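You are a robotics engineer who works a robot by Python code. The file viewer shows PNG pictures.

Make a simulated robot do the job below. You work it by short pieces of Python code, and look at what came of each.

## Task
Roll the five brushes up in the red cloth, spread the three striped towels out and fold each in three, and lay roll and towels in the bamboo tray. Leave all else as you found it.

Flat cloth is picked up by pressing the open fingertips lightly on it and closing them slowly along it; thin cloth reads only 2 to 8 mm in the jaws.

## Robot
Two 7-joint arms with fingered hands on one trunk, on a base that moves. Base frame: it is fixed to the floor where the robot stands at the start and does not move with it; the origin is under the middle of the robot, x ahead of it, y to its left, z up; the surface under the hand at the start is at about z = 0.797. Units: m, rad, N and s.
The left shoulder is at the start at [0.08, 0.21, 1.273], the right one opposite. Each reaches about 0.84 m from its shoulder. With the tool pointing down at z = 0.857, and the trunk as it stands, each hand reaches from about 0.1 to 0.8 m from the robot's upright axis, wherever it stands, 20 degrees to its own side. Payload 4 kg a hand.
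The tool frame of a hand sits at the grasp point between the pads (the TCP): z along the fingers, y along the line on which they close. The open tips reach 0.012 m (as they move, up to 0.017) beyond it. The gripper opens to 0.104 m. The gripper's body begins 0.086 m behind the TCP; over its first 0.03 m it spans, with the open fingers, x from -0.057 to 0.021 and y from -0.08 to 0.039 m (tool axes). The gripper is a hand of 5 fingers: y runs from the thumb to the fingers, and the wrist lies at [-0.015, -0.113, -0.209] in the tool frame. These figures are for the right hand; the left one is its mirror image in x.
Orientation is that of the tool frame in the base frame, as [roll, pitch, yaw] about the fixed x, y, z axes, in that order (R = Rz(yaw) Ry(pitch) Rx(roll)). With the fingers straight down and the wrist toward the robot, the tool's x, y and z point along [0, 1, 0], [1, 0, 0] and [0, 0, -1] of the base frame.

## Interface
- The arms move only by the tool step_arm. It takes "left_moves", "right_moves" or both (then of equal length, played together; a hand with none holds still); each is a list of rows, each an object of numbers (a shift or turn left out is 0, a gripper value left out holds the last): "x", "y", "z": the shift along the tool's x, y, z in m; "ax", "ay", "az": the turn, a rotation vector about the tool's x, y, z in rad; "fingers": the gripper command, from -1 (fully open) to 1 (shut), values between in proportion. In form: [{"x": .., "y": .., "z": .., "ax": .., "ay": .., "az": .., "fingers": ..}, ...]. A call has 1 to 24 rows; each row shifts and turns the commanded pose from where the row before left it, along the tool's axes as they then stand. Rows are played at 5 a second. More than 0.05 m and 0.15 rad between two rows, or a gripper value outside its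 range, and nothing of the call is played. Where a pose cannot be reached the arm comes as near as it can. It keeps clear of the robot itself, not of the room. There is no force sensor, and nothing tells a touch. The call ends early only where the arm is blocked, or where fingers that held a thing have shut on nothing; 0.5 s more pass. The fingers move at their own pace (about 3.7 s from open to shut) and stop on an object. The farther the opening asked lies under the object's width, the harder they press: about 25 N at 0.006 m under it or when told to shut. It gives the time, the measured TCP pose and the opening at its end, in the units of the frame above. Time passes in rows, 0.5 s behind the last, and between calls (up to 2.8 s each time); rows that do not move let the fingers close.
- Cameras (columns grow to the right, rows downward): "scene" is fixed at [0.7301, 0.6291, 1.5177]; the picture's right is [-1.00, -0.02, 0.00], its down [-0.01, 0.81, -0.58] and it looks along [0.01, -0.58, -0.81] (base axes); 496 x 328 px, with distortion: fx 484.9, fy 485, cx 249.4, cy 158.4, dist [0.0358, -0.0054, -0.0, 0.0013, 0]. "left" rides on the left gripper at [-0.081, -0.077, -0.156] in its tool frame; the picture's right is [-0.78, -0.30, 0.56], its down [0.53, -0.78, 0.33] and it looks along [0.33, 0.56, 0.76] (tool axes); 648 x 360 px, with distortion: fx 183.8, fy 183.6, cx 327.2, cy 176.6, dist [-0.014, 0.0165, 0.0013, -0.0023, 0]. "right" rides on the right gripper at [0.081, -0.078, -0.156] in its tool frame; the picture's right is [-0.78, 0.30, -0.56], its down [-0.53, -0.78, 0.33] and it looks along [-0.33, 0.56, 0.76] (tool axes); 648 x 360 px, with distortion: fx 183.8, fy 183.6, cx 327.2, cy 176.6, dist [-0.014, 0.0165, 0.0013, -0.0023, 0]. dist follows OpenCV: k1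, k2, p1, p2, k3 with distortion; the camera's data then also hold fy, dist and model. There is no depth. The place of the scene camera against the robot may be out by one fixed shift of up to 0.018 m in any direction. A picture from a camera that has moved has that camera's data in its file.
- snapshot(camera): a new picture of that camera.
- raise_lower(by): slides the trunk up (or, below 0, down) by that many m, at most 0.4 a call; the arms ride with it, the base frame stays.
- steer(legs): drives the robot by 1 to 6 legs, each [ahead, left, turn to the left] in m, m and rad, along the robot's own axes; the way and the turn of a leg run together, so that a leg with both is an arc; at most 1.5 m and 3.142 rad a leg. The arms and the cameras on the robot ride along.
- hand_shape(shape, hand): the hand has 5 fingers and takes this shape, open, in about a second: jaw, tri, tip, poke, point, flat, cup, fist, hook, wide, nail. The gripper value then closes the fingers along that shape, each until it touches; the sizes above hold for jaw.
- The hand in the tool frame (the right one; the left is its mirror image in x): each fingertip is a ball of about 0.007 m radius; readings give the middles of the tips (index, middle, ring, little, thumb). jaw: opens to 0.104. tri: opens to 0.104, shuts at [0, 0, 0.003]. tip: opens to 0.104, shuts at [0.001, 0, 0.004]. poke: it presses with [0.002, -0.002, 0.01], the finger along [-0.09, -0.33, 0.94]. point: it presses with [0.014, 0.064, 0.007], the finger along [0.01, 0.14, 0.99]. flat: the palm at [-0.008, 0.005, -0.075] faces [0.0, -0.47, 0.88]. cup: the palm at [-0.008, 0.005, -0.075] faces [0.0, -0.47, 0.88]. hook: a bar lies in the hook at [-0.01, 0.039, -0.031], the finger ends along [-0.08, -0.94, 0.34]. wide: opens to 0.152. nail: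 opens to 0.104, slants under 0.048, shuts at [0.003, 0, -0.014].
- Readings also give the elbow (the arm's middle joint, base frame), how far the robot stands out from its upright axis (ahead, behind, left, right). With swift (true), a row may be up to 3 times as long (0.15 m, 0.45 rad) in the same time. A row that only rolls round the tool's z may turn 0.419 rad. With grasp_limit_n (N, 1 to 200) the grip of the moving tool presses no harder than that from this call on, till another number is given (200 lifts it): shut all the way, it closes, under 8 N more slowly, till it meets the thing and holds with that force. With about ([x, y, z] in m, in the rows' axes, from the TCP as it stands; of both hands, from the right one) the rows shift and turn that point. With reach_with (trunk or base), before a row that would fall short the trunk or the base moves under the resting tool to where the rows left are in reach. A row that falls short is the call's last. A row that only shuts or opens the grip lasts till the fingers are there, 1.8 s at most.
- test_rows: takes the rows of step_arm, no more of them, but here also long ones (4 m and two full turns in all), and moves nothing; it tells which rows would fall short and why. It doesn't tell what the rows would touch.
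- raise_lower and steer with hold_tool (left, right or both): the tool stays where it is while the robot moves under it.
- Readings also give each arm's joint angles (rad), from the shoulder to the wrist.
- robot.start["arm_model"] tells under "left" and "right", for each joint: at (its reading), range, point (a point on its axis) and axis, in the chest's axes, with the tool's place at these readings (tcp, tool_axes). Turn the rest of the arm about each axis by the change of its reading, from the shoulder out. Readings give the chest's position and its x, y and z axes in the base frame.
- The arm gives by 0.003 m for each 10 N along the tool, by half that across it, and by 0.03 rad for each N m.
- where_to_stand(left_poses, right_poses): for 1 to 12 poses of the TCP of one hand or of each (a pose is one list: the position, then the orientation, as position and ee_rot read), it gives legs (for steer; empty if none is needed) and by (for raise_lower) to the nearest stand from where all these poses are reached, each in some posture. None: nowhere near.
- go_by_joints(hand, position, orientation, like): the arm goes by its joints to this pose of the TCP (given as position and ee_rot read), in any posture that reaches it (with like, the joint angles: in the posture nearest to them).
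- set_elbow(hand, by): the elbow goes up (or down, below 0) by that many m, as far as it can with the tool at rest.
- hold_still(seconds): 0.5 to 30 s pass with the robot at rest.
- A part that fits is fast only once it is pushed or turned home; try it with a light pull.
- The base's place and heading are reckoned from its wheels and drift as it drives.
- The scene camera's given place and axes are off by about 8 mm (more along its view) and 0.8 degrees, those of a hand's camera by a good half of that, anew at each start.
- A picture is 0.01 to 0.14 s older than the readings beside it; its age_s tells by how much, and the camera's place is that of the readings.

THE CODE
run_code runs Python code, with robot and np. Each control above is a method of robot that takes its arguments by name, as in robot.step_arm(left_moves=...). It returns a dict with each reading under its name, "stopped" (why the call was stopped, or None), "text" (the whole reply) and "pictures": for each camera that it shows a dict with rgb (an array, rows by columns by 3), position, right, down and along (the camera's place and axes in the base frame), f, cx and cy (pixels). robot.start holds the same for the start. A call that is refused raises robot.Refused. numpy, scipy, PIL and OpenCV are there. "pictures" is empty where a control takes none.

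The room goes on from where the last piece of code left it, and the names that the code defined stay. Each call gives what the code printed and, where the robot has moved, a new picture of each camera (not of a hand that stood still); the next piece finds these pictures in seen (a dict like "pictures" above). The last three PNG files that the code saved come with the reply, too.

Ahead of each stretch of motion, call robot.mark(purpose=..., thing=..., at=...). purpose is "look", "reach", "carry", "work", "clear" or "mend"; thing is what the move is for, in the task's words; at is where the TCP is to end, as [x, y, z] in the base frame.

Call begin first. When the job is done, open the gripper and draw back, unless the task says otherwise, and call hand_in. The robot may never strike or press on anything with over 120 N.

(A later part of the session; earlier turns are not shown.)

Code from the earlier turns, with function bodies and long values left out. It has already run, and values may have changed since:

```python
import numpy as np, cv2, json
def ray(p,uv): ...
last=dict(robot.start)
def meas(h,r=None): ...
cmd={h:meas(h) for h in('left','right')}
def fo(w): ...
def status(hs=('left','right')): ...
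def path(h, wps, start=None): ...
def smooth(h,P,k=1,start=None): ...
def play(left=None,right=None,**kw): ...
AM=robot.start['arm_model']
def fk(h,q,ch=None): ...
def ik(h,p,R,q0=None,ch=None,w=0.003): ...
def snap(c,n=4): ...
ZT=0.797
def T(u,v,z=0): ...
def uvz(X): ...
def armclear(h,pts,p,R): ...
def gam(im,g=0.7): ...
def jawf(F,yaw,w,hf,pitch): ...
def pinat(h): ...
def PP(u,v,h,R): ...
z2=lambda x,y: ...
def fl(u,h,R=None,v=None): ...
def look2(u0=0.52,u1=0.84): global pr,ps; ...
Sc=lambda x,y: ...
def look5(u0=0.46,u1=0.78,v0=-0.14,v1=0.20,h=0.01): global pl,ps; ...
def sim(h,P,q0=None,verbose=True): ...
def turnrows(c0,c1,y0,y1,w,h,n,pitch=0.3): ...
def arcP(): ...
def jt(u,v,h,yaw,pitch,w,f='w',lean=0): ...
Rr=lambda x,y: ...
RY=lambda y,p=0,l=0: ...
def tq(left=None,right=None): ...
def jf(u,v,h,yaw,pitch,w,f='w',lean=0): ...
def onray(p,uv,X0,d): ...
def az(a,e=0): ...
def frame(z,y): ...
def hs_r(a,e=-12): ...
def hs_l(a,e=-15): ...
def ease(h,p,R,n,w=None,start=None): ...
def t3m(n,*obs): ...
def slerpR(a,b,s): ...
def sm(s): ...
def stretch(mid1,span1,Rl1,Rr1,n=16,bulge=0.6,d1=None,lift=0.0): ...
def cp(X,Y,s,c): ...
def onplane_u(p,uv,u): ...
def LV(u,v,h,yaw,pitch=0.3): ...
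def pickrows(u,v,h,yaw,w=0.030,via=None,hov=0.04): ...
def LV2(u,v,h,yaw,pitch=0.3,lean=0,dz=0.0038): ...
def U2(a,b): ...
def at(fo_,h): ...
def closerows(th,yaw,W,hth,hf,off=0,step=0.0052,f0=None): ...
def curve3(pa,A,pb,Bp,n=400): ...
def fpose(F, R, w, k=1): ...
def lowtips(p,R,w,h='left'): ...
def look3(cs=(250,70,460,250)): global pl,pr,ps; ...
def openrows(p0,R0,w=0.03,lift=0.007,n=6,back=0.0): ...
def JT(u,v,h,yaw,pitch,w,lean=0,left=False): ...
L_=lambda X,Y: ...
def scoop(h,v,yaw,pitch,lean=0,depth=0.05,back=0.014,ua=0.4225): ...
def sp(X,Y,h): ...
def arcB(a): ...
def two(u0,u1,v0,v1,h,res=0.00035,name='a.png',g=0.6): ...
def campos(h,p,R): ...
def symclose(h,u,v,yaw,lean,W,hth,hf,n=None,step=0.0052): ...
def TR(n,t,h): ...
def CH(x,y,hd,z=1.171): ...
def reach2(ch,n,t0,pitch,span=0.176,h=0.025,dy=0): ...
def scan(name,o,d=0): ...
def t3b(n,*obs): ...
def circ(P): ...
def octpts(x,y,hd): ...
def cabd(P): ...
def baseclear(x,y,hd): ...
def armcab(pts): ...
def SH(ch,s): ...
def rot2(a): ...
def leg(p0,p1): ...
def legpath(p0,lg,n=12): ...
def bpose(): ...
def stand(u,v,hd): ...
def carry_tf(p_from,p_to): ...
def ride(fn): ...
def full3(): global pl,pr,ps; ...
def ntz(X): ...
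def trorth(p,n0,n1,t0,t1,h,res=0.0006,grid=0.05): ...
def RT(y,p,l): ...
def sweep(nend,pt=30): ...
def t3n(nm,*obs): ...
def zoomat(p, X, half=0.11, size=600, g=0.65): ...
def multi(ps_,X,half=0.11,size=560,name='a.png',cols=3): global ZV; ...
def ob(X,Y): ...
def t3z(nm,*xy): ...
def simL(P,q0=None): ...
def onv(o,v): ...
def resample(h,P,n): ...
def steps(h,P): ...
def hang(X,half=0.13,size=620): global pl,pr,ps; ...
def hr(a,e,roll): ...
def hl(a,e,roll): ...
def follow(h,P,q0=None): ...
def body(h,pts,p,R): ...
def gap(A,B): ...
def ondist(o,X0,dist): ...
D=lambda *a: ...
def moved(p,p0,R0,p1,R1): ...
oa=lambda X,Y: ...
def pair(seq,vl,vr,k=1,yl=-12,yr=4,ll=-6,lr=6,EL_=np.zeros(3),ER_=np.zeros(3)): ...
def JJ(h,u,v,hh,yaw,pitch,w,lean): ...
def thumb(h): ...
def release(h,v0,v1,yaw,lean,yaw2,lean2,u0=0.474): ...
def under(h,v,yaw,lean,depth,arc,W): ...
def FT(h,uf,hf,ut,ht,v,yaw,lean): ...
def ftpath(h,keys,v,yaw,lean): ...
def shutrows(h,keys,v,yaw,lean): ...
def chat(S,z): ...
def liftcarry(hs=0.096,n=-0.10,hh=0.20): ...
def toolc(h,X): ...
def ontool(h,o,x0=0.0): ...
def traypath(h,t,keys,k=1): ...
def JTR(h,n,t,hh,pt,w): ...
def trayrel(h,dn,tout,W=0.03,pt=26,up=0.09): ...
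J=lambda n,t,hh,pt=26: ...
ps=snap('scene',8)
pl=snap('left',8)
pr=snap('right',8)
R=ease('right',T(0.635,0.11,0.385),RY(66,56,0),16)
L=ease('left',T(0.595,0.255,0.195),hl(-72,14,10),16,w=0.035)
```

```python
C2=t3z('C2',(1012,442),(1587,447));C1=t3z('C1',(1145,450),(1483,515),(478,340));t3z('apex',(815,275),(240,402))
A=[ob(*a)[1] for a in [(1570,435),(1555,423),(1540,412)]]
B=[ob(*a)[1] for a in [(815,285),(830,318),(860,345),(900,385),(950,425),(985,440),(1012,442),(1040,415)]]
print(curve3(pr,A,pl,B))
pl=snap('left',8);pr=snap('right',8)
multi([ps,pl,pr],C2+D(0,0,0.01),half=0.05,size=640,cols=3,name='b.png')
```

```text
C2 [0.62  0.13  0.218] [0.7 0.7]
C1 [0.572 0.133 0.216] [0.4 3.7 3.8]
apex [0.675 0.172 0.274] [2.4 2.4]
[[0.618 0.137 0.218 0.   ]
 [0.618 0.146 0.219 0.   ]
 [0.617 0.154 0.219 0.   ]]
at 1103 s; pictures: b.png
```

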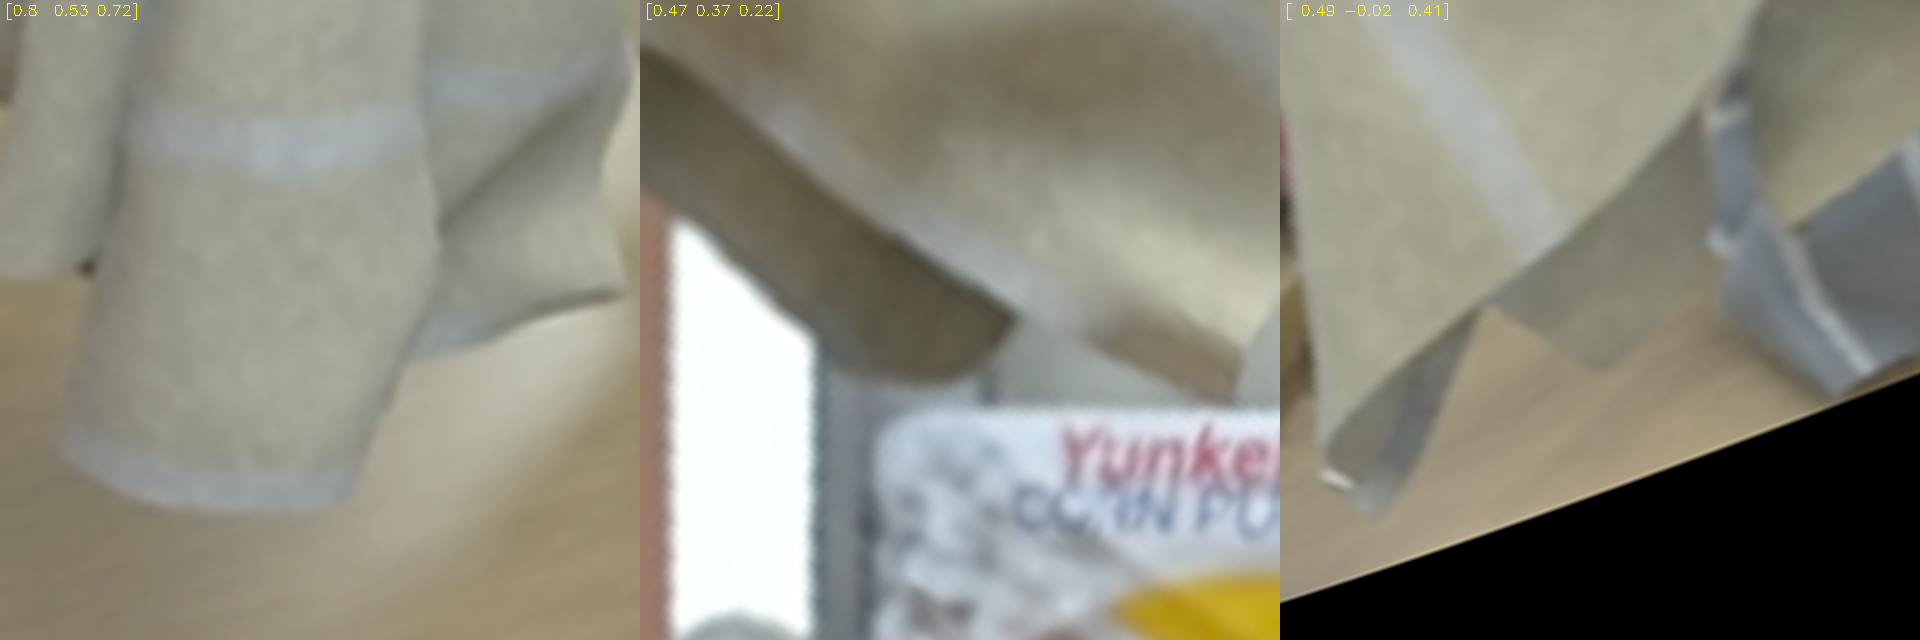

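```python
multi([ps,pl,pr],C1+D(0.01,0,0.02),half=0.05,size=640,cols=3,name='b.png')
print(AM['left']['range'])
for a,e,r in[(-60,40,-90),(-60,40,-70),(-75,35,-70),(-80,30,-55),(-50,40,-90)]:
    Rc=hl(a,e,r);L=ease('left',C1+D(0.01,0.0,0.01),Rc,16);print((a,e,r),tq(left=L));simL(L)
    print('   wrist',uvz(L[-1][0]+Rc@np.array([0.015,-0.113,-0.209])).round(3),'cam',uvz(L[-1][0]+Rc@np.array([-0.081,-0.077,-0.156])).round(3))
```

```text
[[-1.8675, 1.8675], [-1.15192, 2.16421], [-2.56563, 2.56563], [0.03491, 2.56563], [-2.86234, 2.86234], [-2.00713, 2.00713], [-3.00197, 3.00197]]
(-60, 40, -90) (True, 'every row is in reach')
L err 0.0000 cab 0.211 margin 0.59 elbow [0.18 0.22 0.1 ] [ 0.2   0.44  0.18  1.35  1.52 -1.41  1.77]
   wrist [0.452 0.327 0.178] cam [0.567 0.32  0.184]
(-60, 40, -70) (True, 'every row is in reach')
L err 0.0000 cab 0.211 margin 0.78 elbow [0.15 0.21 0.08] [ 0.13  0.32  0.19  1.48  1.5  -1.16  1.51]
   wrist [0.424 0.301 0.169] cam [0.533 0.317 0.202]
(-75, 35, -70) (True, 'every row is in reach')
L err 0.0000 cab 0.211 margin 0.51 elbow [0.2  0.23 0.11] [ 0.24  0.52  0.16  1.27  1.47 -1.49  1.5 ]
   wrist [0.472 0.34  0.188] cam [0.582 0.325 0.218]
(-80, 30, -55) (True, 'every row is in reach')
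L err 0.0000 cab 0.211 margin 0.56 elbow [0.2  0.23 0.1 ] [ 0.23  0.51  0.16  1.3   1.43 -1.44  1.29]
   wrist [0.467 0.339 0.194] cam [0.571 0.324 0.242]
(-50, 40, -90) (True, 'every row is in reach')
L err 0.0000 cab 0.211 margin 0.79 elbow [0.15 0.21 0.08] [ 0.14  0.32  0.19  1.51  1.47 -1.2   1.82]
   wrist [0.421 0.301 0.178] cam [0.535 0.314 0.184]
at 1103 s; pictures: scene, b.png
```

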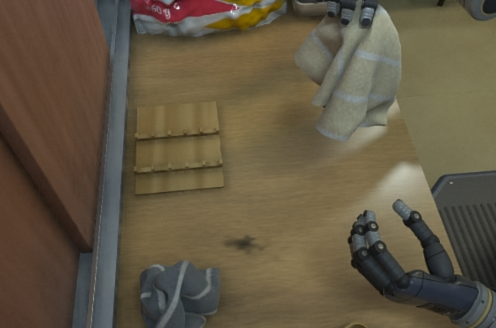

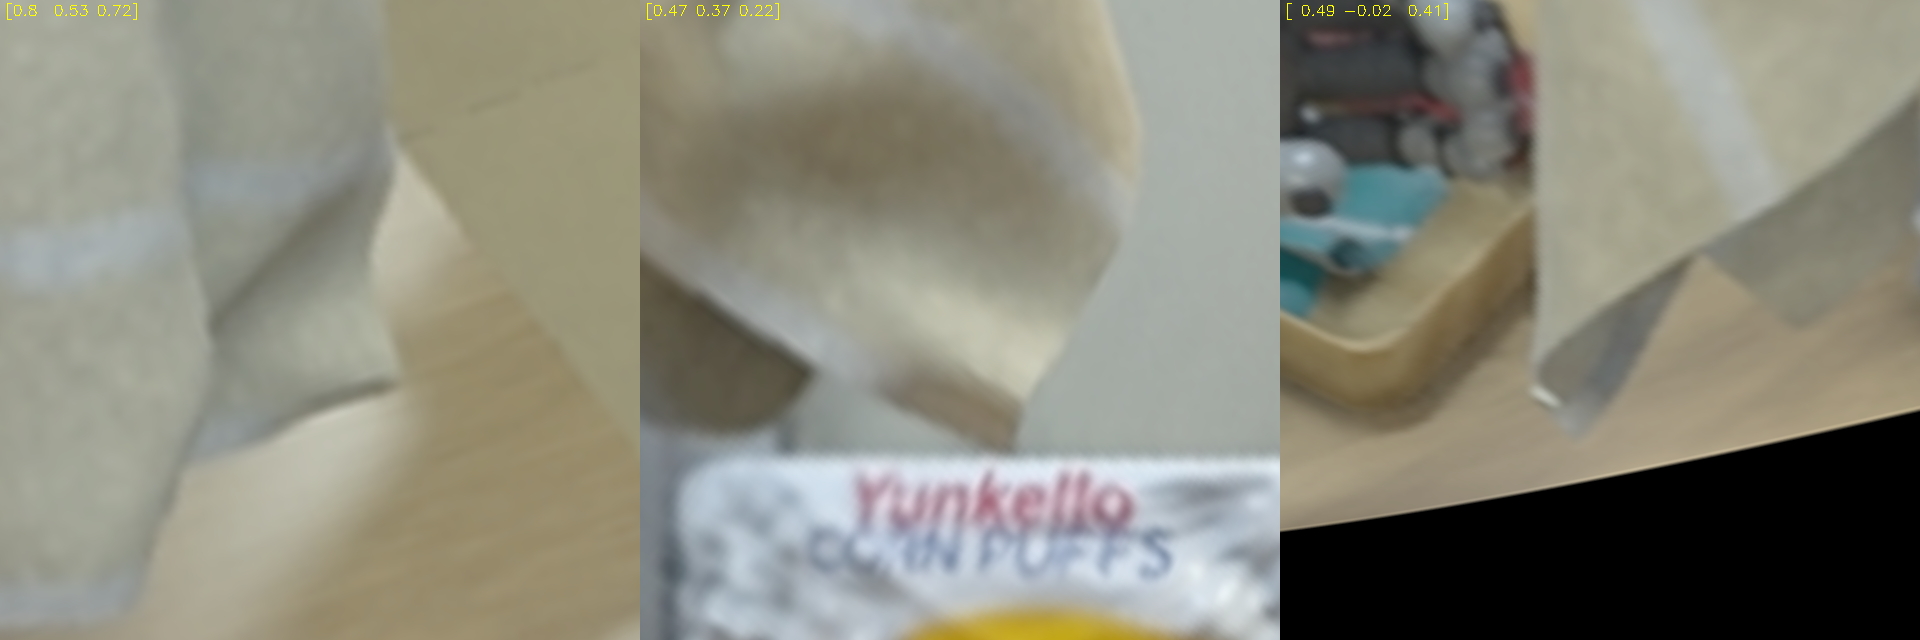

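```python
C1=t3z('corner',(1017,452),(1577,440));K=t3z('kink',(400,380),(1022,405),(1535,388));SE=t3z('stripe end',(392,145),(1130,210),(1762,210))
A=[ob(*a)[1] for a in [(320,412),(250,447),(195,463)]]
B=[ob(*a)[1] for a in [(1017,452),(920,420),(815,370),(720,310),(645,255)]]
H=curve3(ps,A,pl,B);print(H)
A=[ob(*a)[1] for a in [(1620,385),(1660,325),(1700,260)]]
print(curve3(pr,A,pl,B))
```

```text
corner [0.574 0.128 0.215] [0.5 0.5]
kink [0.571 0.137 0.221] [1.3 1.3 1.5]
stripe end [0.573 0.114 0.261] [13.7 13.4 22.9]
[[0.584 0.137 0.219 0.   ]
 [0.6   0.145 0.227 0.   ]
 [0.613 0.15  0.236 0.   ]]
[[0.586 0.132 0.219 0.   ]
 [0.596 0.137 0.224 0.   ]
 [0.607 0.141 0.23  0.   ]]
at 1103 s; pictures: none, as the robot has not moved
```

```python
Rc=hl(-70,45,-65);pc=T(0.586,0.140,0.235)+0.002*Rc[:,1]
L=ease('left',pc-0.052*Rc[:,2],Rc,14,w=0.036)
print(tq(left=L),steps('left',L));simL(L)
robot.mark(purpose='reach',thing='beige striped towel',at=pc.tolist())
play(left=L);status(('left',))
hang(pc-0.01*Rc[:,2],0.07,640)
```

```text
(True, 'every row is in reach') (0.007, 0.123)
L err 0.0000 cab 0.211 margin 0.59 elbow [0.17 0.22 0.09] [ 0.25  0.41  0.23  1.19  1.66 -1.42  1.25]
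left p [0.5522 0.2381 0.9929] err mm [ 0.9  0.5 -1. ] rot [-0.3 -0.2 -0.3] open 0.0342 elbow [0.147, 0.24, 0.89] q [0.244, 0.407, 0.232, 1.197, 1.653, -1.419, 1.262]
t 1106.1 stopped None chest [-0.0017, -0.0076, 1.173]
at 1106 s; pictures: scene, left, a.png
```

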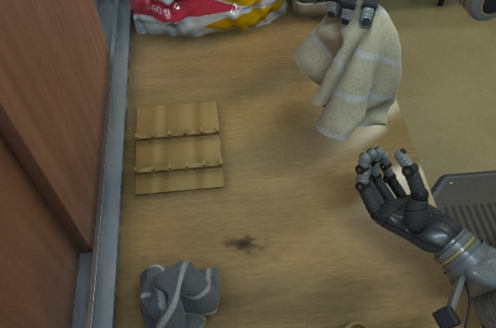

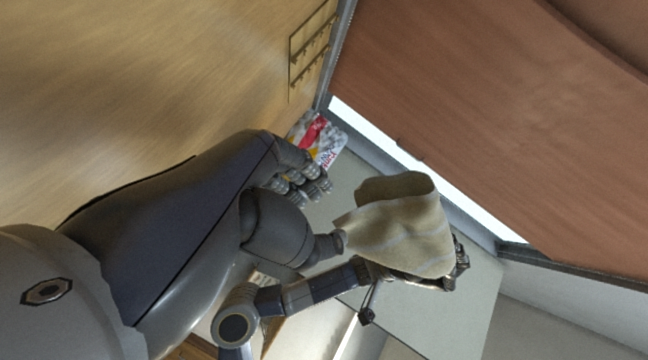

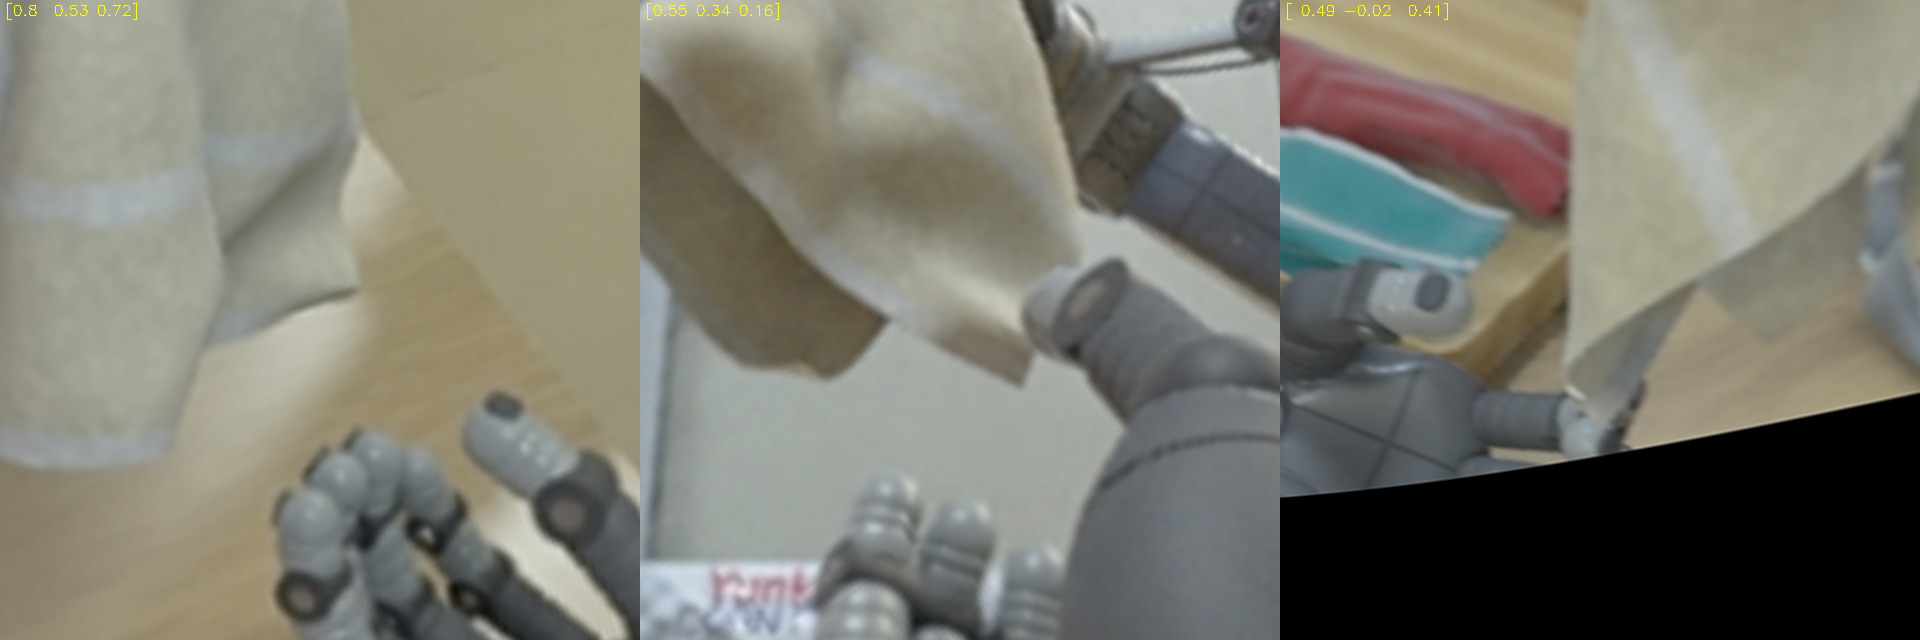

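```python
C1=t3z('corner',(1022,386),(1603,425));K=t3z('kink',(357,288),(1033,348),(1567,385))
p,Q=meas('left');print(toolc('left',C1),toolc('left',K),toolc('left',pc))
X=t3z('thumb nail',(502,405),(1433,290));print(toolc('left',X))
```

```text
corner [0.574 0.126 0.216] [0.7 0.7]
kink [0.571 0.137 0.222] [0.6 1.  1. ]
[0.0235 0.0077 0.0457] [ 0.0183 -0.0027  0.0416] [ 0.0008 -0.0014  0.0528]
thumb nail [0.559 0.181 0.219] [0.4 0.4]
[ 0.0014 -0.028   0.008 ]
at 1106 s; pictures: none, as the robot has not moved
```

```python
pc2=pc-0.002*Rc[:,2]+0.001*Rc[:,0]
L=ease('left',pc2,Rc,5);L[-1]=(pc2,Rc,fo(0.03));L+=[(pc2,Rc,1.0)]
play(left=L,grasp_limit_n=18);status(('left',));print(last['left_fingertips'])
hang(pc,0.07,640)
```

```text
left p [0.5676 0.206  1.0274] err mm [ 1.2  0.7 -1.6] rot [-0.4 -0.1 -0.2] open 0.0 elbow [0.152, 0.234, 0.891] q [0.169, 0.419, 0.204, 1.295, 1.632, -1.307, 1.358]
t 1109.4 stopped None chest [-0.0017, -0.0077, 1.173]
[[-0.004, 0.0041, 0.0029], [0.0106, 0.0023, 0.005], [0.0281, 0.0006, 0.0], [0.0423, 0.002, -0.0118], [0.0029, -0.0088, 0.0026]]
at 1110 s; pictures: scene, left, a.png
```

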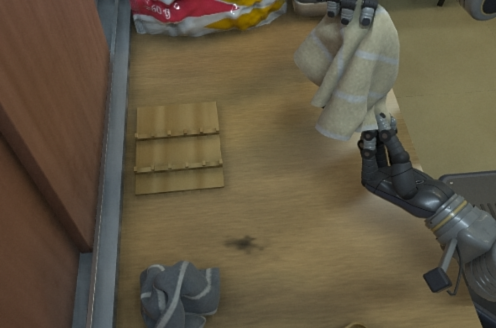

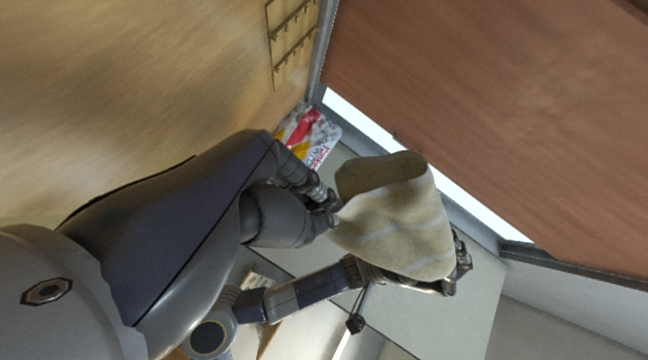

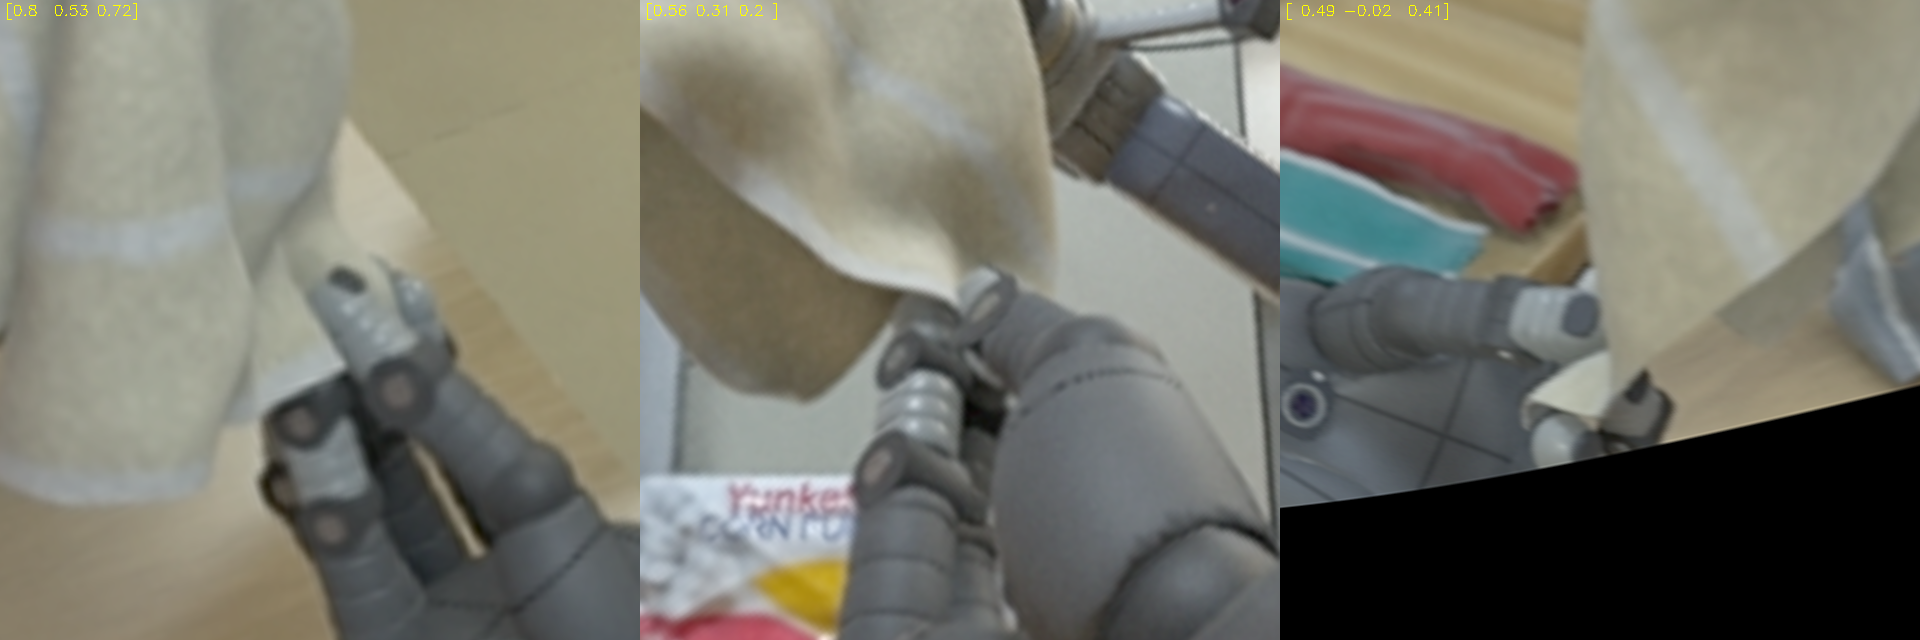

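```python
L=ease('left',T(0.60,0.235,0.31),hl(-52,2,25),13)
R=ease('right',T(0.625,0.095,0.325),RY(66,58,0),13)
R=[(p,Q,fo(0.04) if i>=9 else None) for i,(p,Q,f) in enumerate(R)]
L2=ease('left',T(0.605,0.215,0.42),RY(-10,58),12,start=L[-1])
R2=path('right',[(T(0.61,0.065,0.315),RY(66,58,0),0.04,2)],start=R[-1]);R2+=ease('right',T(0.555,0.085,0.235),hr(80,-8,0),12,start=R2[-1])
L=smooth('left',L+L2,2);R=smooth('right',R+R2,2)
print(tq(L,R),steps('left',L),steps('right',R));simL(L);sim('right',R)
print([round(float(np.linalg.norm(a[0]-b[0])),3) for a,b in zip(L,R)])
```

```text
(True, 'every row is in reach') (0.012, 0.177) (0.012, 0.16)
L err 0.0000 cab 0.212 margin 0.65 elbow [0.27 0.26 0.15] [ 0.27  0.8  -0.05  1.92  0.46 -1.08 -0.15]
err 0.0000 bottle 0.013 margin 0.90 elbow_h 0.09 q [-0.61  0.41  0.35  1.66  0.64 -0.78  0.8 ]
[0.157, 0.151, 0.144, 0.137, 0.131, 0.126, 0.124, 0.124, 0.126, 0.13, 0.134, 0.139, 0.146, 0.154, 0.162, 0.165, 0.166, 0.167, 0.171, 0.177, 0.185, 0.195, 0.205, 0.214, 0.224]
at 1110 s; pictures: scene
```

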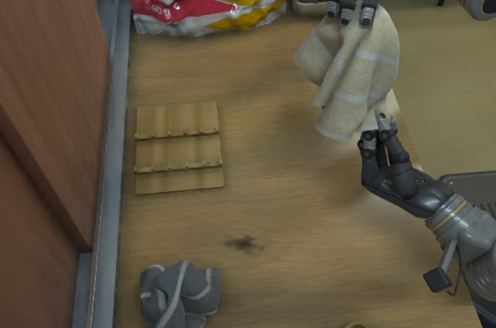

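```python
def clr(P):
    q=np.array(last['right_joint angles'],float);o=[]
    for p,R_,_ in P:
        q,e,er,pts=ik('right',p,R_,q);o.append(round(float(armclear('right',pts,p,R_)),3))
    return o
L=ease('left',T(0.585,0.275,0.32),hl(-52,2,25),16)
R=ease('right',T(0.60,0.14,0.35),RY(55,58,0),16)
R=[(p,Q,fo(0.04) if i>=11 else None) for i,(p,Q,f) in enumerate(R)]
L2=ease('left',T(0.605,0.23,0.42),RY(-10,58),14,start=L[-1])
R2=path('right',[(T(0.575,0.115,0.34),RY(55,58,0),0.04,2)],start=R[-1]);R2+=ease('right',T(0.535,0.11,0.24),hr(72,-8,0),14,start=R2[-1])
L=smooth('left',L+L2,2);R=smooth('right',R+R2,2)
print(tq(L,R),steps('left',L),steps('right',R));simL(L);print(clr(R))
print([round(float(np.linalg.norm(a[0]-b[0])),3) for a,b in zip(L,R)])
```

```text
(True, 'every row is in reach') (0.012, 0.143) (0.012, 0.136)
L err 0.0000 cab 0.212 margin 0.66 elbow [0.27 0.26 0.15] [ 0.31  0.81 -0.05  1.9   0.52 -1.08 -0.18]
[0.061, 0.063, 0.065, 0.067, 0.07, 0.073, 0.077, 0.081, 0.084, 0.088, 0.092, 0.096, 0.1, 0.103, 0.106, 0.106, 0.104, 0.101, 0.102, 0.103, 0.105, 0.108, 0.111, 0.116, 0.122, 0.129, 0.136, 0.143, 0.15, 0.155, 0.159, 0.163]
[0.159, 0.154, 0.149, 0.144, 0.139, 0.134, 0.13, 0.127, 0.126, 0.125, 0.126, 0.128, 0.131, 0.133, 0.137, 0.141, 0.146, 0.151, 0.153, 0.151, 0.151, 0.152, 0.156, 0.162, 0.17, 0.179, 0.189, 0.199, 0.209, 0.218]
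at 1110 s; pictures: scene
```

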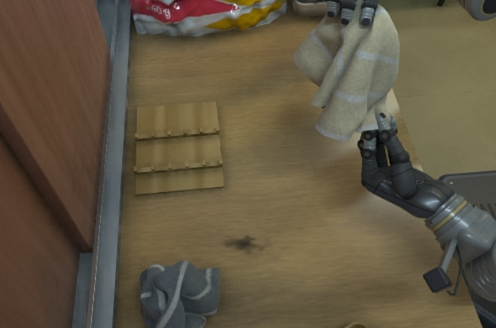

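```python
robot.mark(purpose='work',thing='beige striped towel',at=L[-1][0].tolist())
play(left=L,right=R);status()
```

```text
left p [0.578  0.2975 1.2157] err mm [ 2.9  0.5 -1.3] rot [ 0.3 -0.  -0.1] open 0.0 elbow [0.236, 0.293, 0.952] q [0.311, 0.812, -0.045, 1.899, 0.511, -1.087, -0.176]
right p [0.5177 0.1671 1.0366] err mm [-1.4 -2.8 -0.4] rot [-0.1  0.5  0.3] open 0.0393 elbow [0.135, -0.126, 0.886] q [-0.93, 0.363, 0.508, 1.77, 0.22, -0.663, 1.131]
t 1117.5 stopped None chest [-0.0024, -0.0075, 1.173]
at 1118 s; pictures: scene, right, left
```

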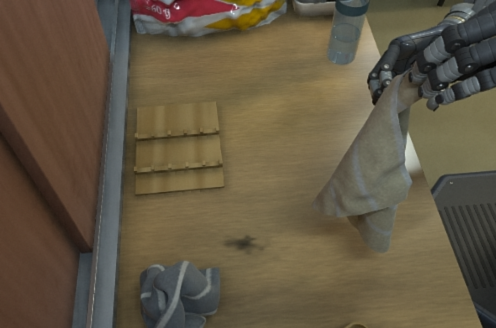

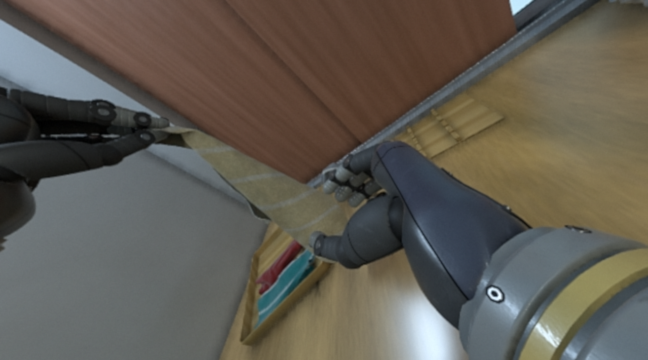

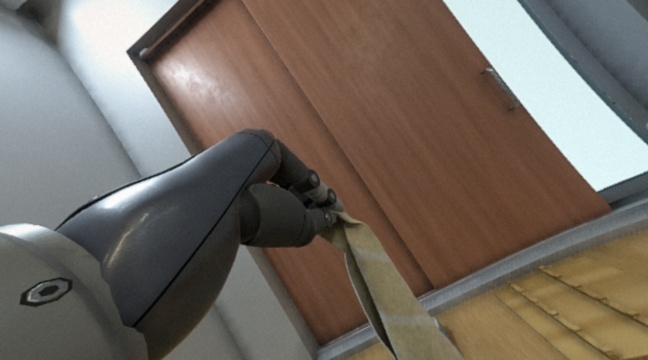

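```python
hang(cmd['left'][0]+D(0.01,0,-0.18),0.22,640)
```

```text
at 1119 s; pictures: a.png
```

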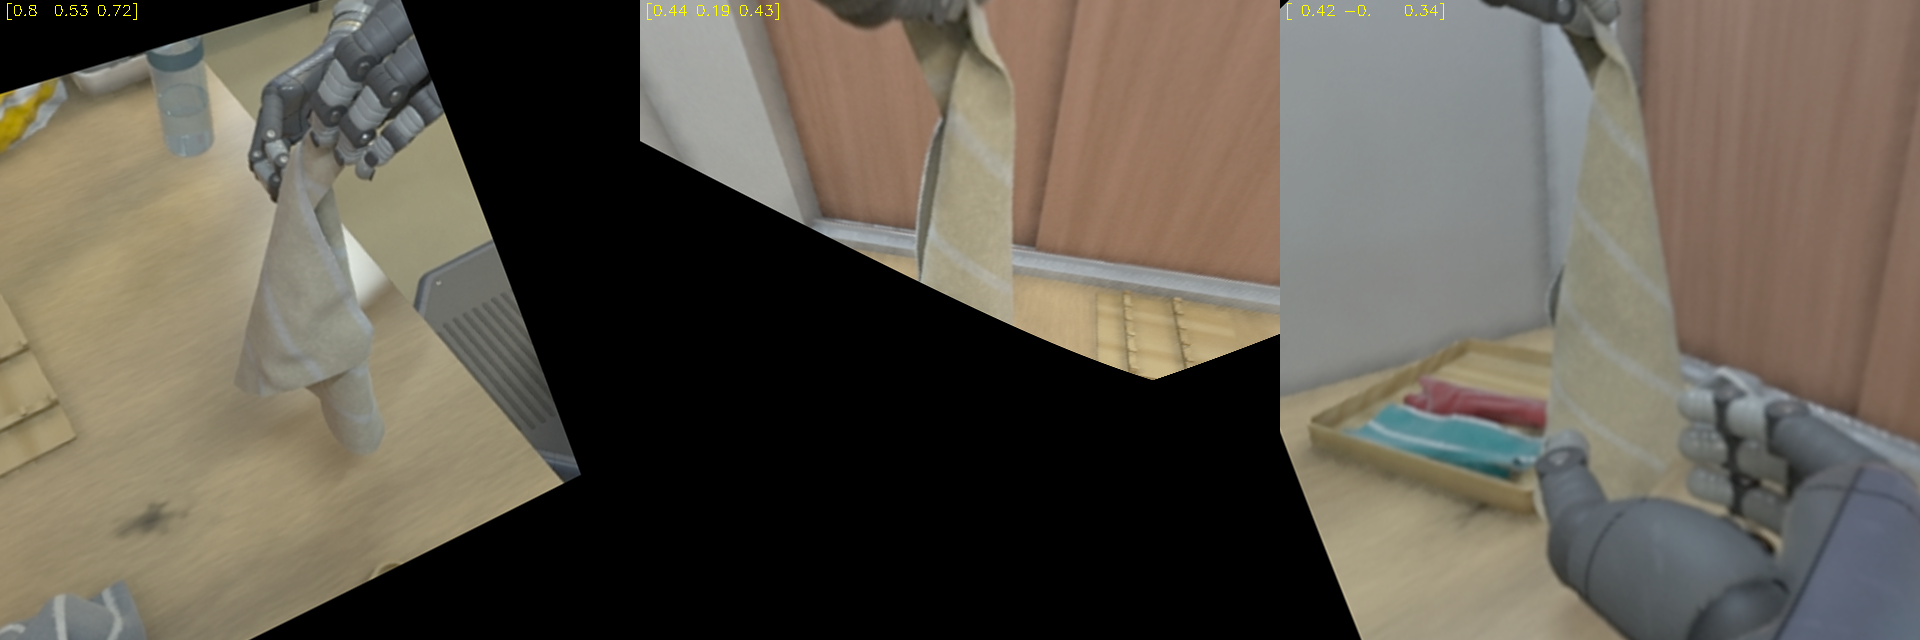

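```python
ps=snap('scene',8);pl=snap('left',6);pr=snap('right',6)
multi([ps,pr],T(0.63,0.22,0.22),half=0.15,size=950,cols=2,name='a.png')
multi([ps,pl,pr],cmd['left'][0]+D(0.01,0,-0.05),half=0.08,size=640,cols=3,name='b.png')
```

```text
at 1119 s; pictures: a.png, b.png
```

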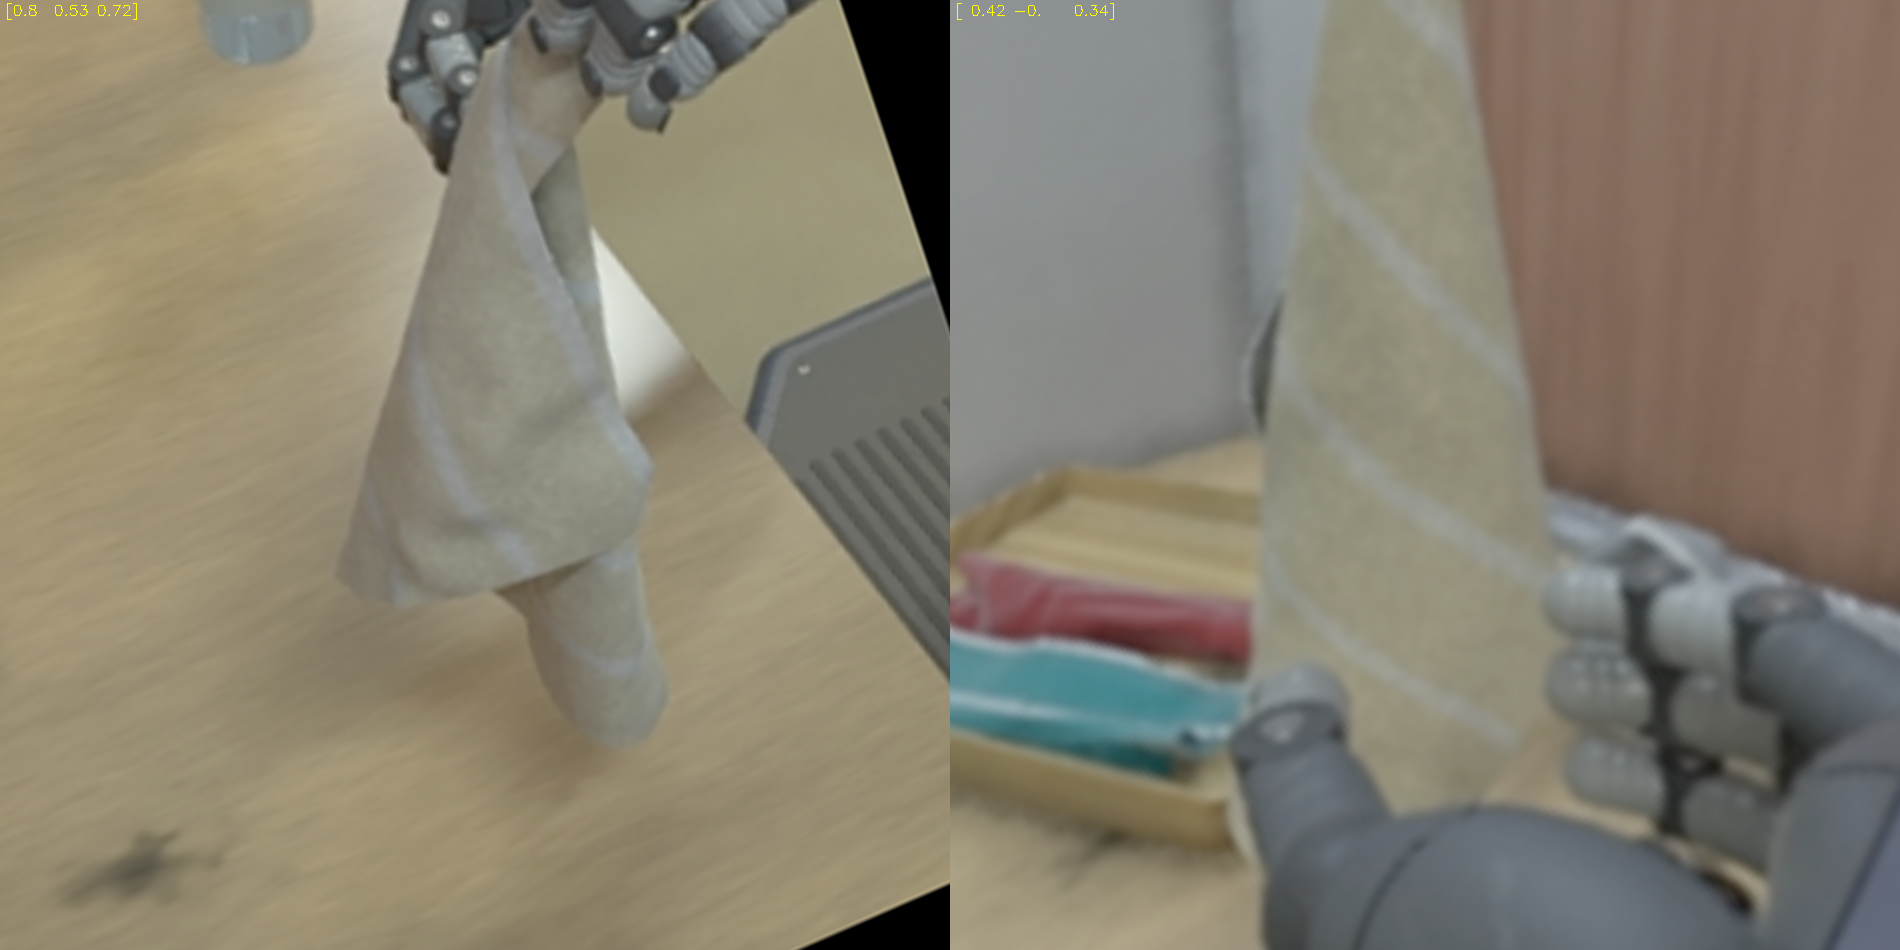

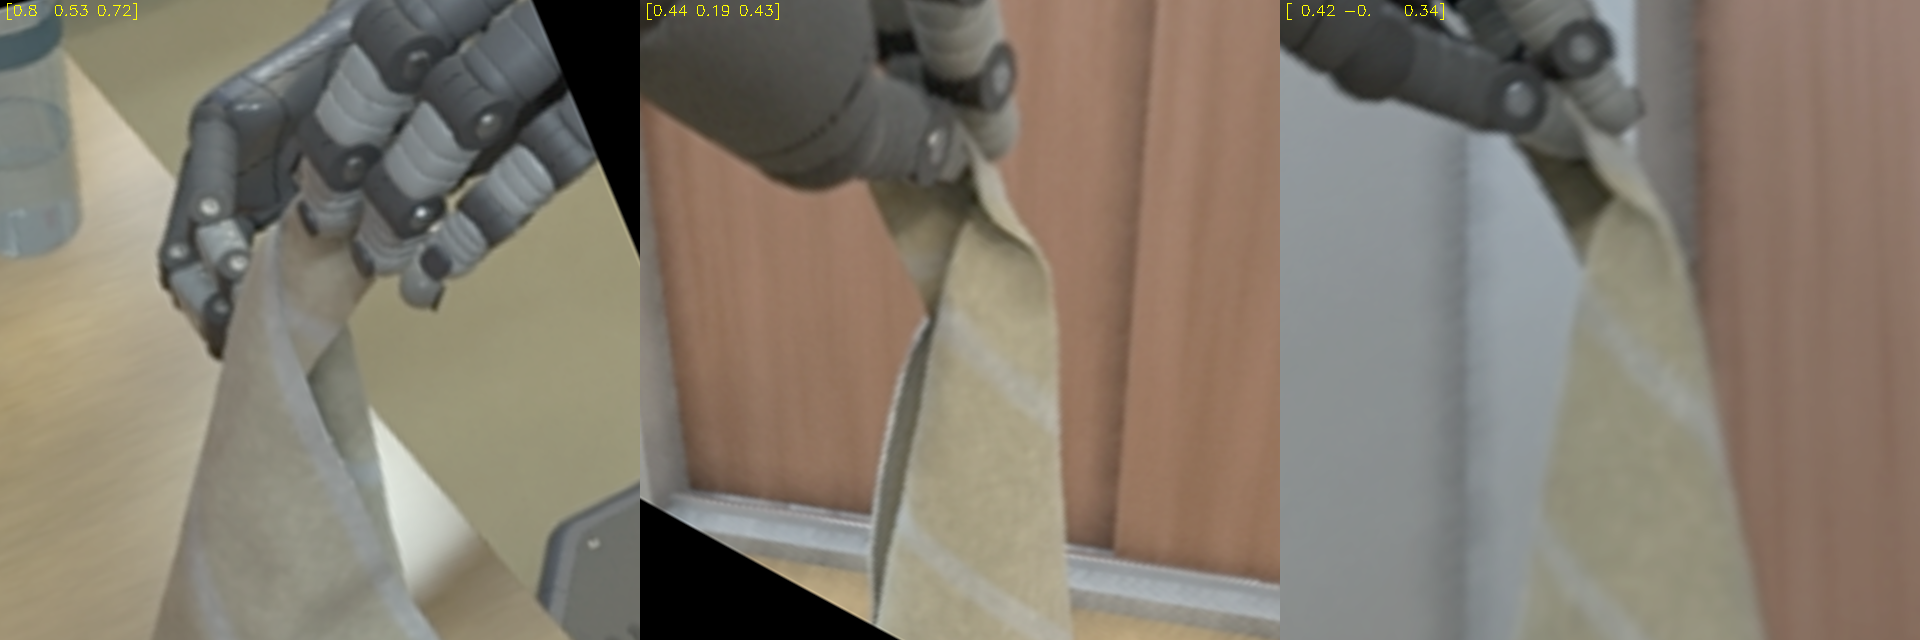

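```python
Bl=[ob(*a)[1] for a in [(927,320),(895,400),(878,480),(872,560),(875,620)]]
multi([ps,pr],T(0.63,0.22,0.22),half=0.15,size=950,cols=2,name='a.png')
Bs=[ob(*a)[1] for a in [(515,50),(510,120),(533,200),(570,290),(610,400),(652,470)]]
print(curve3(pl,Bl,ps,Bs))
print(curve3(pr,[ob(*a)[1] for a in[(1280,300),(1250,360),(1260,425)]],ps,Bs))
for xy in[(652,472),(632,535),(500,590),(338,575),(620,748)]:
    c,d=ray(*ob(*xy));d=d[0];o=[]
    for hh in(0.24,0.21,0.18,0.15,0.08,0.05): X=c+d*((ZT+hh-c[2])/d[2]);o.append((uvz(X).round(3).tolist(),round(float(np.linalg.norm(X-cmd['left'][0])),3)))
    print(xy,o)
```

```text
[[0.625 0.242 0.365 0.   ]
 [0.621 0.25  0.343 0.   ]
 [0.615 0.253 0.32  0.   ]
 [0.609 0.254 0.298 0.   ]
 [0.604 0.252 0.282 0.   ]]
[[0.602 0.253 0.275 0.   ]
 [0.595 0.261 0.256 0.   ]
 [0.588 0.247 0.24  0.   ]]
(652, 472) [([0.589, 0.257, 0.24], 0.183), ([0.576, 0.24, 0.21], 0.212), ([0.563, 0.223, 0.18], 0.244), ([0.55, 0.206, 0.15], 0.277), ([0.519, 0.167, 0.08], 0.356), ([0.506, 0.15, 0.05], 0.391)]
(632, 535) [([0.606, 0.274, 0.24], 0.185), ([0.594, 0.258, 0.21], 0.212), ([0.582, 0.242, 0.18], 0.241), ([0.57, 0.226, 0.15], 0.272), ([0.542, 0.189, 0.08], 0.348), ([0.53, 0.173, 0.05], 0.382)]
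(500, 590) [([0.65, 0.272, 0.24], 0.19), ([0.641, 0.256, 0.21], 0.215), ([0.631, 0.24, 0.18], 0.242), ([0.622, 0.224, 0.15], 0.271), ([0.6, 0.186, 0.08], 0.343), ([0.591, 0.17, 0.05], 0.375)]
(338, 575) [([0.689, 0.245, 0.24], 0.199), ([0.682, 0.227, 0.21], 0.224), ([0.675, 0.209, 0.18], 0.251), ([0.669, 0.192, 0.15], 0.28), ([0.653, 0.15, 0.08], 0.352), ([0.646, 0.132, 0.05], 0.385)]
(620, 748) [([0.646, 0.333, 0.24], 0.211), ([0.636, 0.32, 0.21], 0.231), ([0.626, 0.308, 0.18], 0.253), ([0.617, 0.296, 0.15], 0.278), ([0.595, 0.267, 0.08], 0.342), ([0.585, 0.255, 0.05], 0.371)]
at 1119 s; pictures: a.png
```

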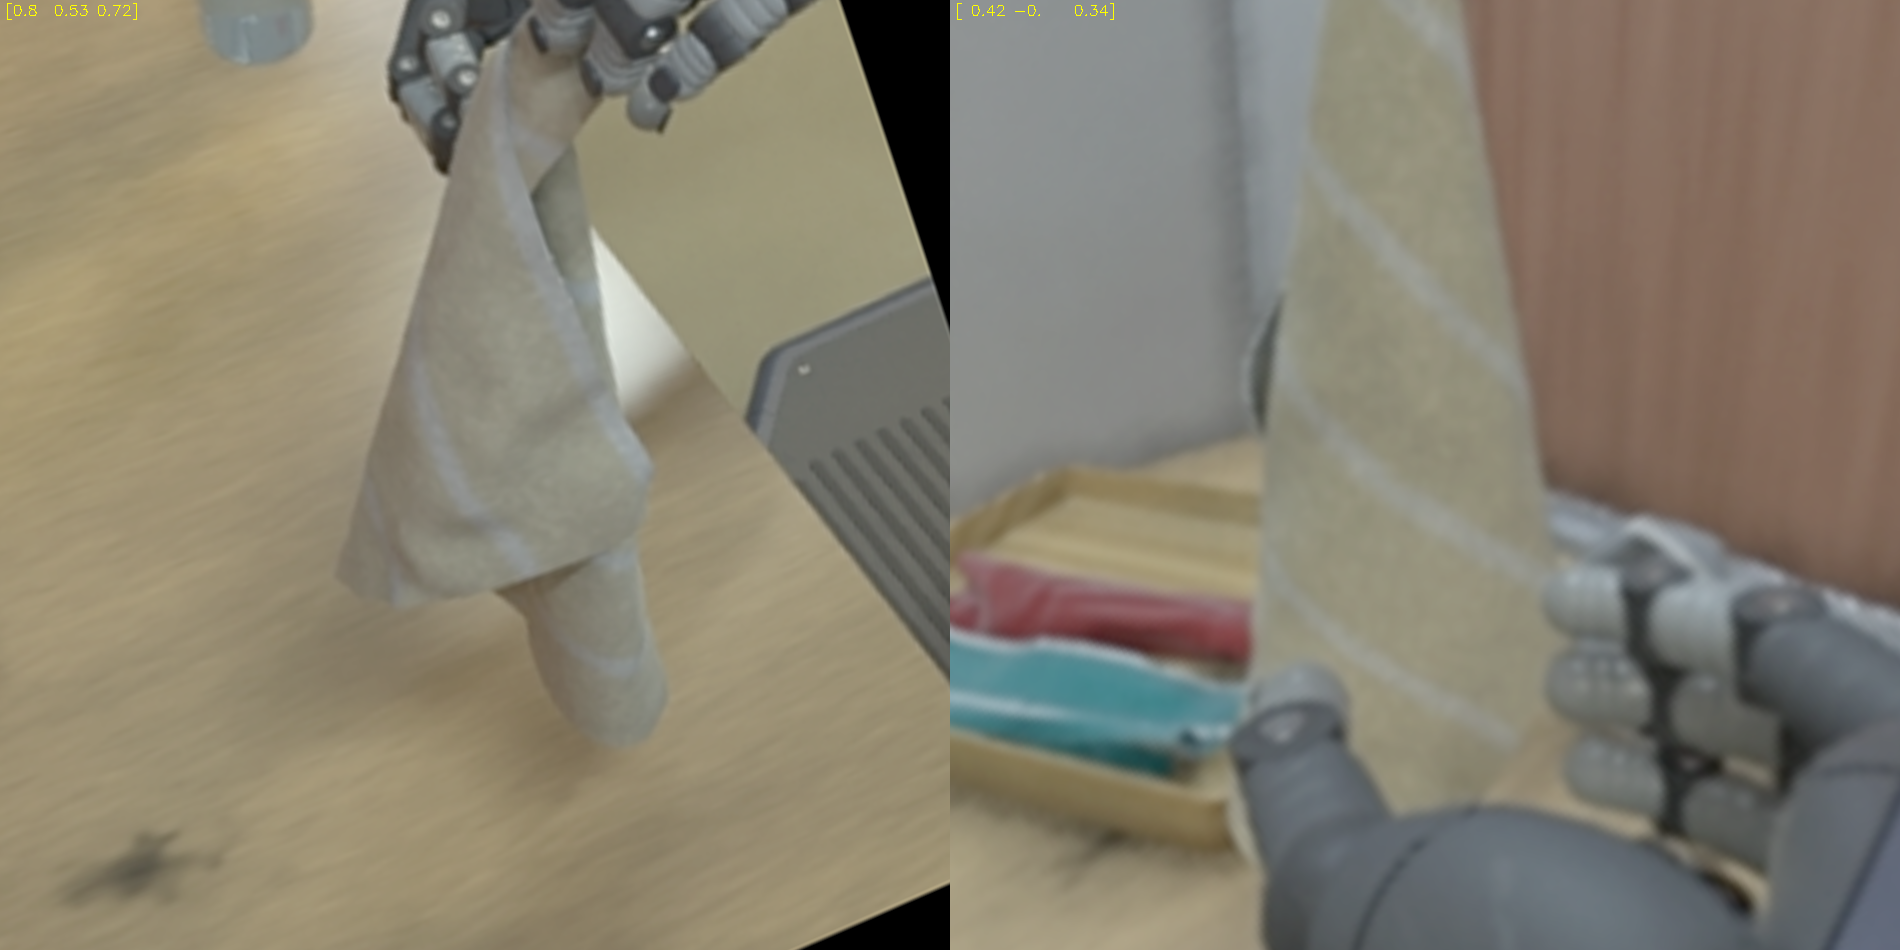

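```python
def rot2v(o,deg):
    c,s=np.cos(np.radians(deg)),np.sin(np.radians(deg));return np.array([c*o[0]-s*o[1],s*o[0]+c*o[1],o[2]])
for (u,v,hh,Y,a) in[(0.62,0.16,0.43,25,48),(0.64,0.18,0.43,35,55),(0.62,0.2,0.45,45,62)]:
    o=rot2v((-0.013,0.022,-0.205),Y+10);pc=T(u+o[0],v+o[1],hh+o[2]);Rc=hr(a,-5,0)
    L=ease('left',T(u,v,hh),RY(Y,58),12);R=ease('right',pc-0.08*Rc[:,2],Rc,12);R+=ease('right',pc,Rc,4,start=R[-1])
    print((u,v,hh,Y,a),tq(L,R));simL(L);q=sim('right',R)
    print('  R wrist',uvz(fk('right',q)[2][5]).round(2),'elbow',uvz(fk('right',q)[2][3]).round(2))
```

```text
(0.62, 0.16, 0.43, 25, 48) (True, 'every row is in reach')
L err 0.0000 cab 0.211 margin 0.62 elbow [0.3  0.16 0.18] [-0.2   0.91 -0.23  1.74 -0.83 -1.26  0.49]
err 0.0000 bottle 0.168 margin 0.42 elbow_h 0.09 q [-1.3   0.73  0.84  1.3  -1.3  -0.41  2.27]
  R wrist [0.37 0.09 0.23] elbow [ 0.11 -0.03  0.14]
(0.64, 0.18, 0.43, 35, 55) (True, 'every row is in reach')
L err 0.0000 cab 0.211 margin 0.64 elbow [0.31 0.16 0.19] [-0.22  0.98 -0.23  1.57 -1.01 -1.3   0.62]
err 0.0000 bottle 0.166 margin 0.58 elbow_h 0.09 q [-1.24  0.8   0.92  1.23 -0.87 -0.26  1.76]
  R wrist [0.4  0.08 0.23] elbow [ 0.13 -0.02  0.16]
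(0.62, 0.2, 0.45, 45, 62) (True, 'every row is in reach')
L err 0.0000 cab 0.211 margin 0.56 elbow [0.32 0.15 0.21] [-0.21  1.06 -0.28  1.51 -1.14 -1.45  0.64]
err 0.0000 bottle 0.165 margin 0.71 elbow_h 0.09 q [-1.16  0.73  0.71  1.31 -0.48 -0.37  1.53]
  R wrist [0.4  0.07 0.25] elbow [ 0.14 -0.04  0.14]
at 1119 s; pictures: scene
```

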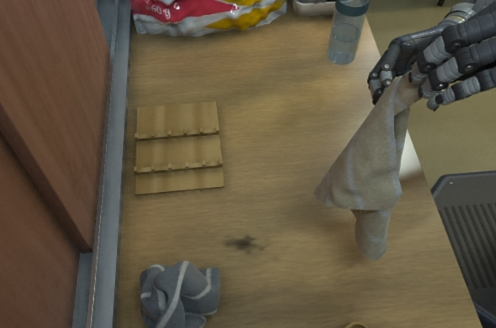

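```python
u,v,hh,Y,a=0.64,0.215,0.44,40,58
o=rot2v((-0.013,0.022,-0.205),Y+10);pc=T(u+o[0],v+o[1],hh+o[2]);Rc=hr(a,-5,0)
L=ease('left',T(u,v,hh),RY(Y,58),14);R=ease('right',pc-0.085*Rc[:,2],Rc,14,w=0.03)
print(tq(L,R),steps('left',L),steps('right',R));simL(L);sim('right',R)
robot.mark(purpose='reach',thing='beige striped towel',at=pc.tolist())
play(left=L,right=R);status()
```

```text
(True, 'every row is in reach') (0.004, 0.078) (0.005, 0.022)
L err 0.0000 cab 0.211 margin 0.64 elbow [0.32 0.16 0.2 ] [-0.17  1.01 -0.22  1.54 -1.04 -1.32  0.61]
err 0.0000 bottle 0.165 margin 0.62 elbow_h 0.09 q [-1.25  0.58  0.77  1.54 -0.51 -0.45  1.6 ]
left p [0.6141 0.2861 1.2358] err mm [ 2.6  0.  -1.2] rot [-0.   0.1  0.2] open 0.0 elbow [0.294, 0.195, 0.997] q [-0.187, 1.011, -0.204, 1.541, -1.052, -1.307, 0.606]
right p [0.5477 0.2084 1.0395] err mm [-1.9 -2.5  0.1] rot [0.1 0.2 0.3] open 0.0315 elbow [0.112, -0.058, 0.913] q [-1.271, 0.571, 0.787, 1.567, -0.503, -0.457, 1.595]
t 1121.8 stopped None chest [-0.0021, -0.0078, 1.173]
at 1122 s; pictures: scene, right, left
```

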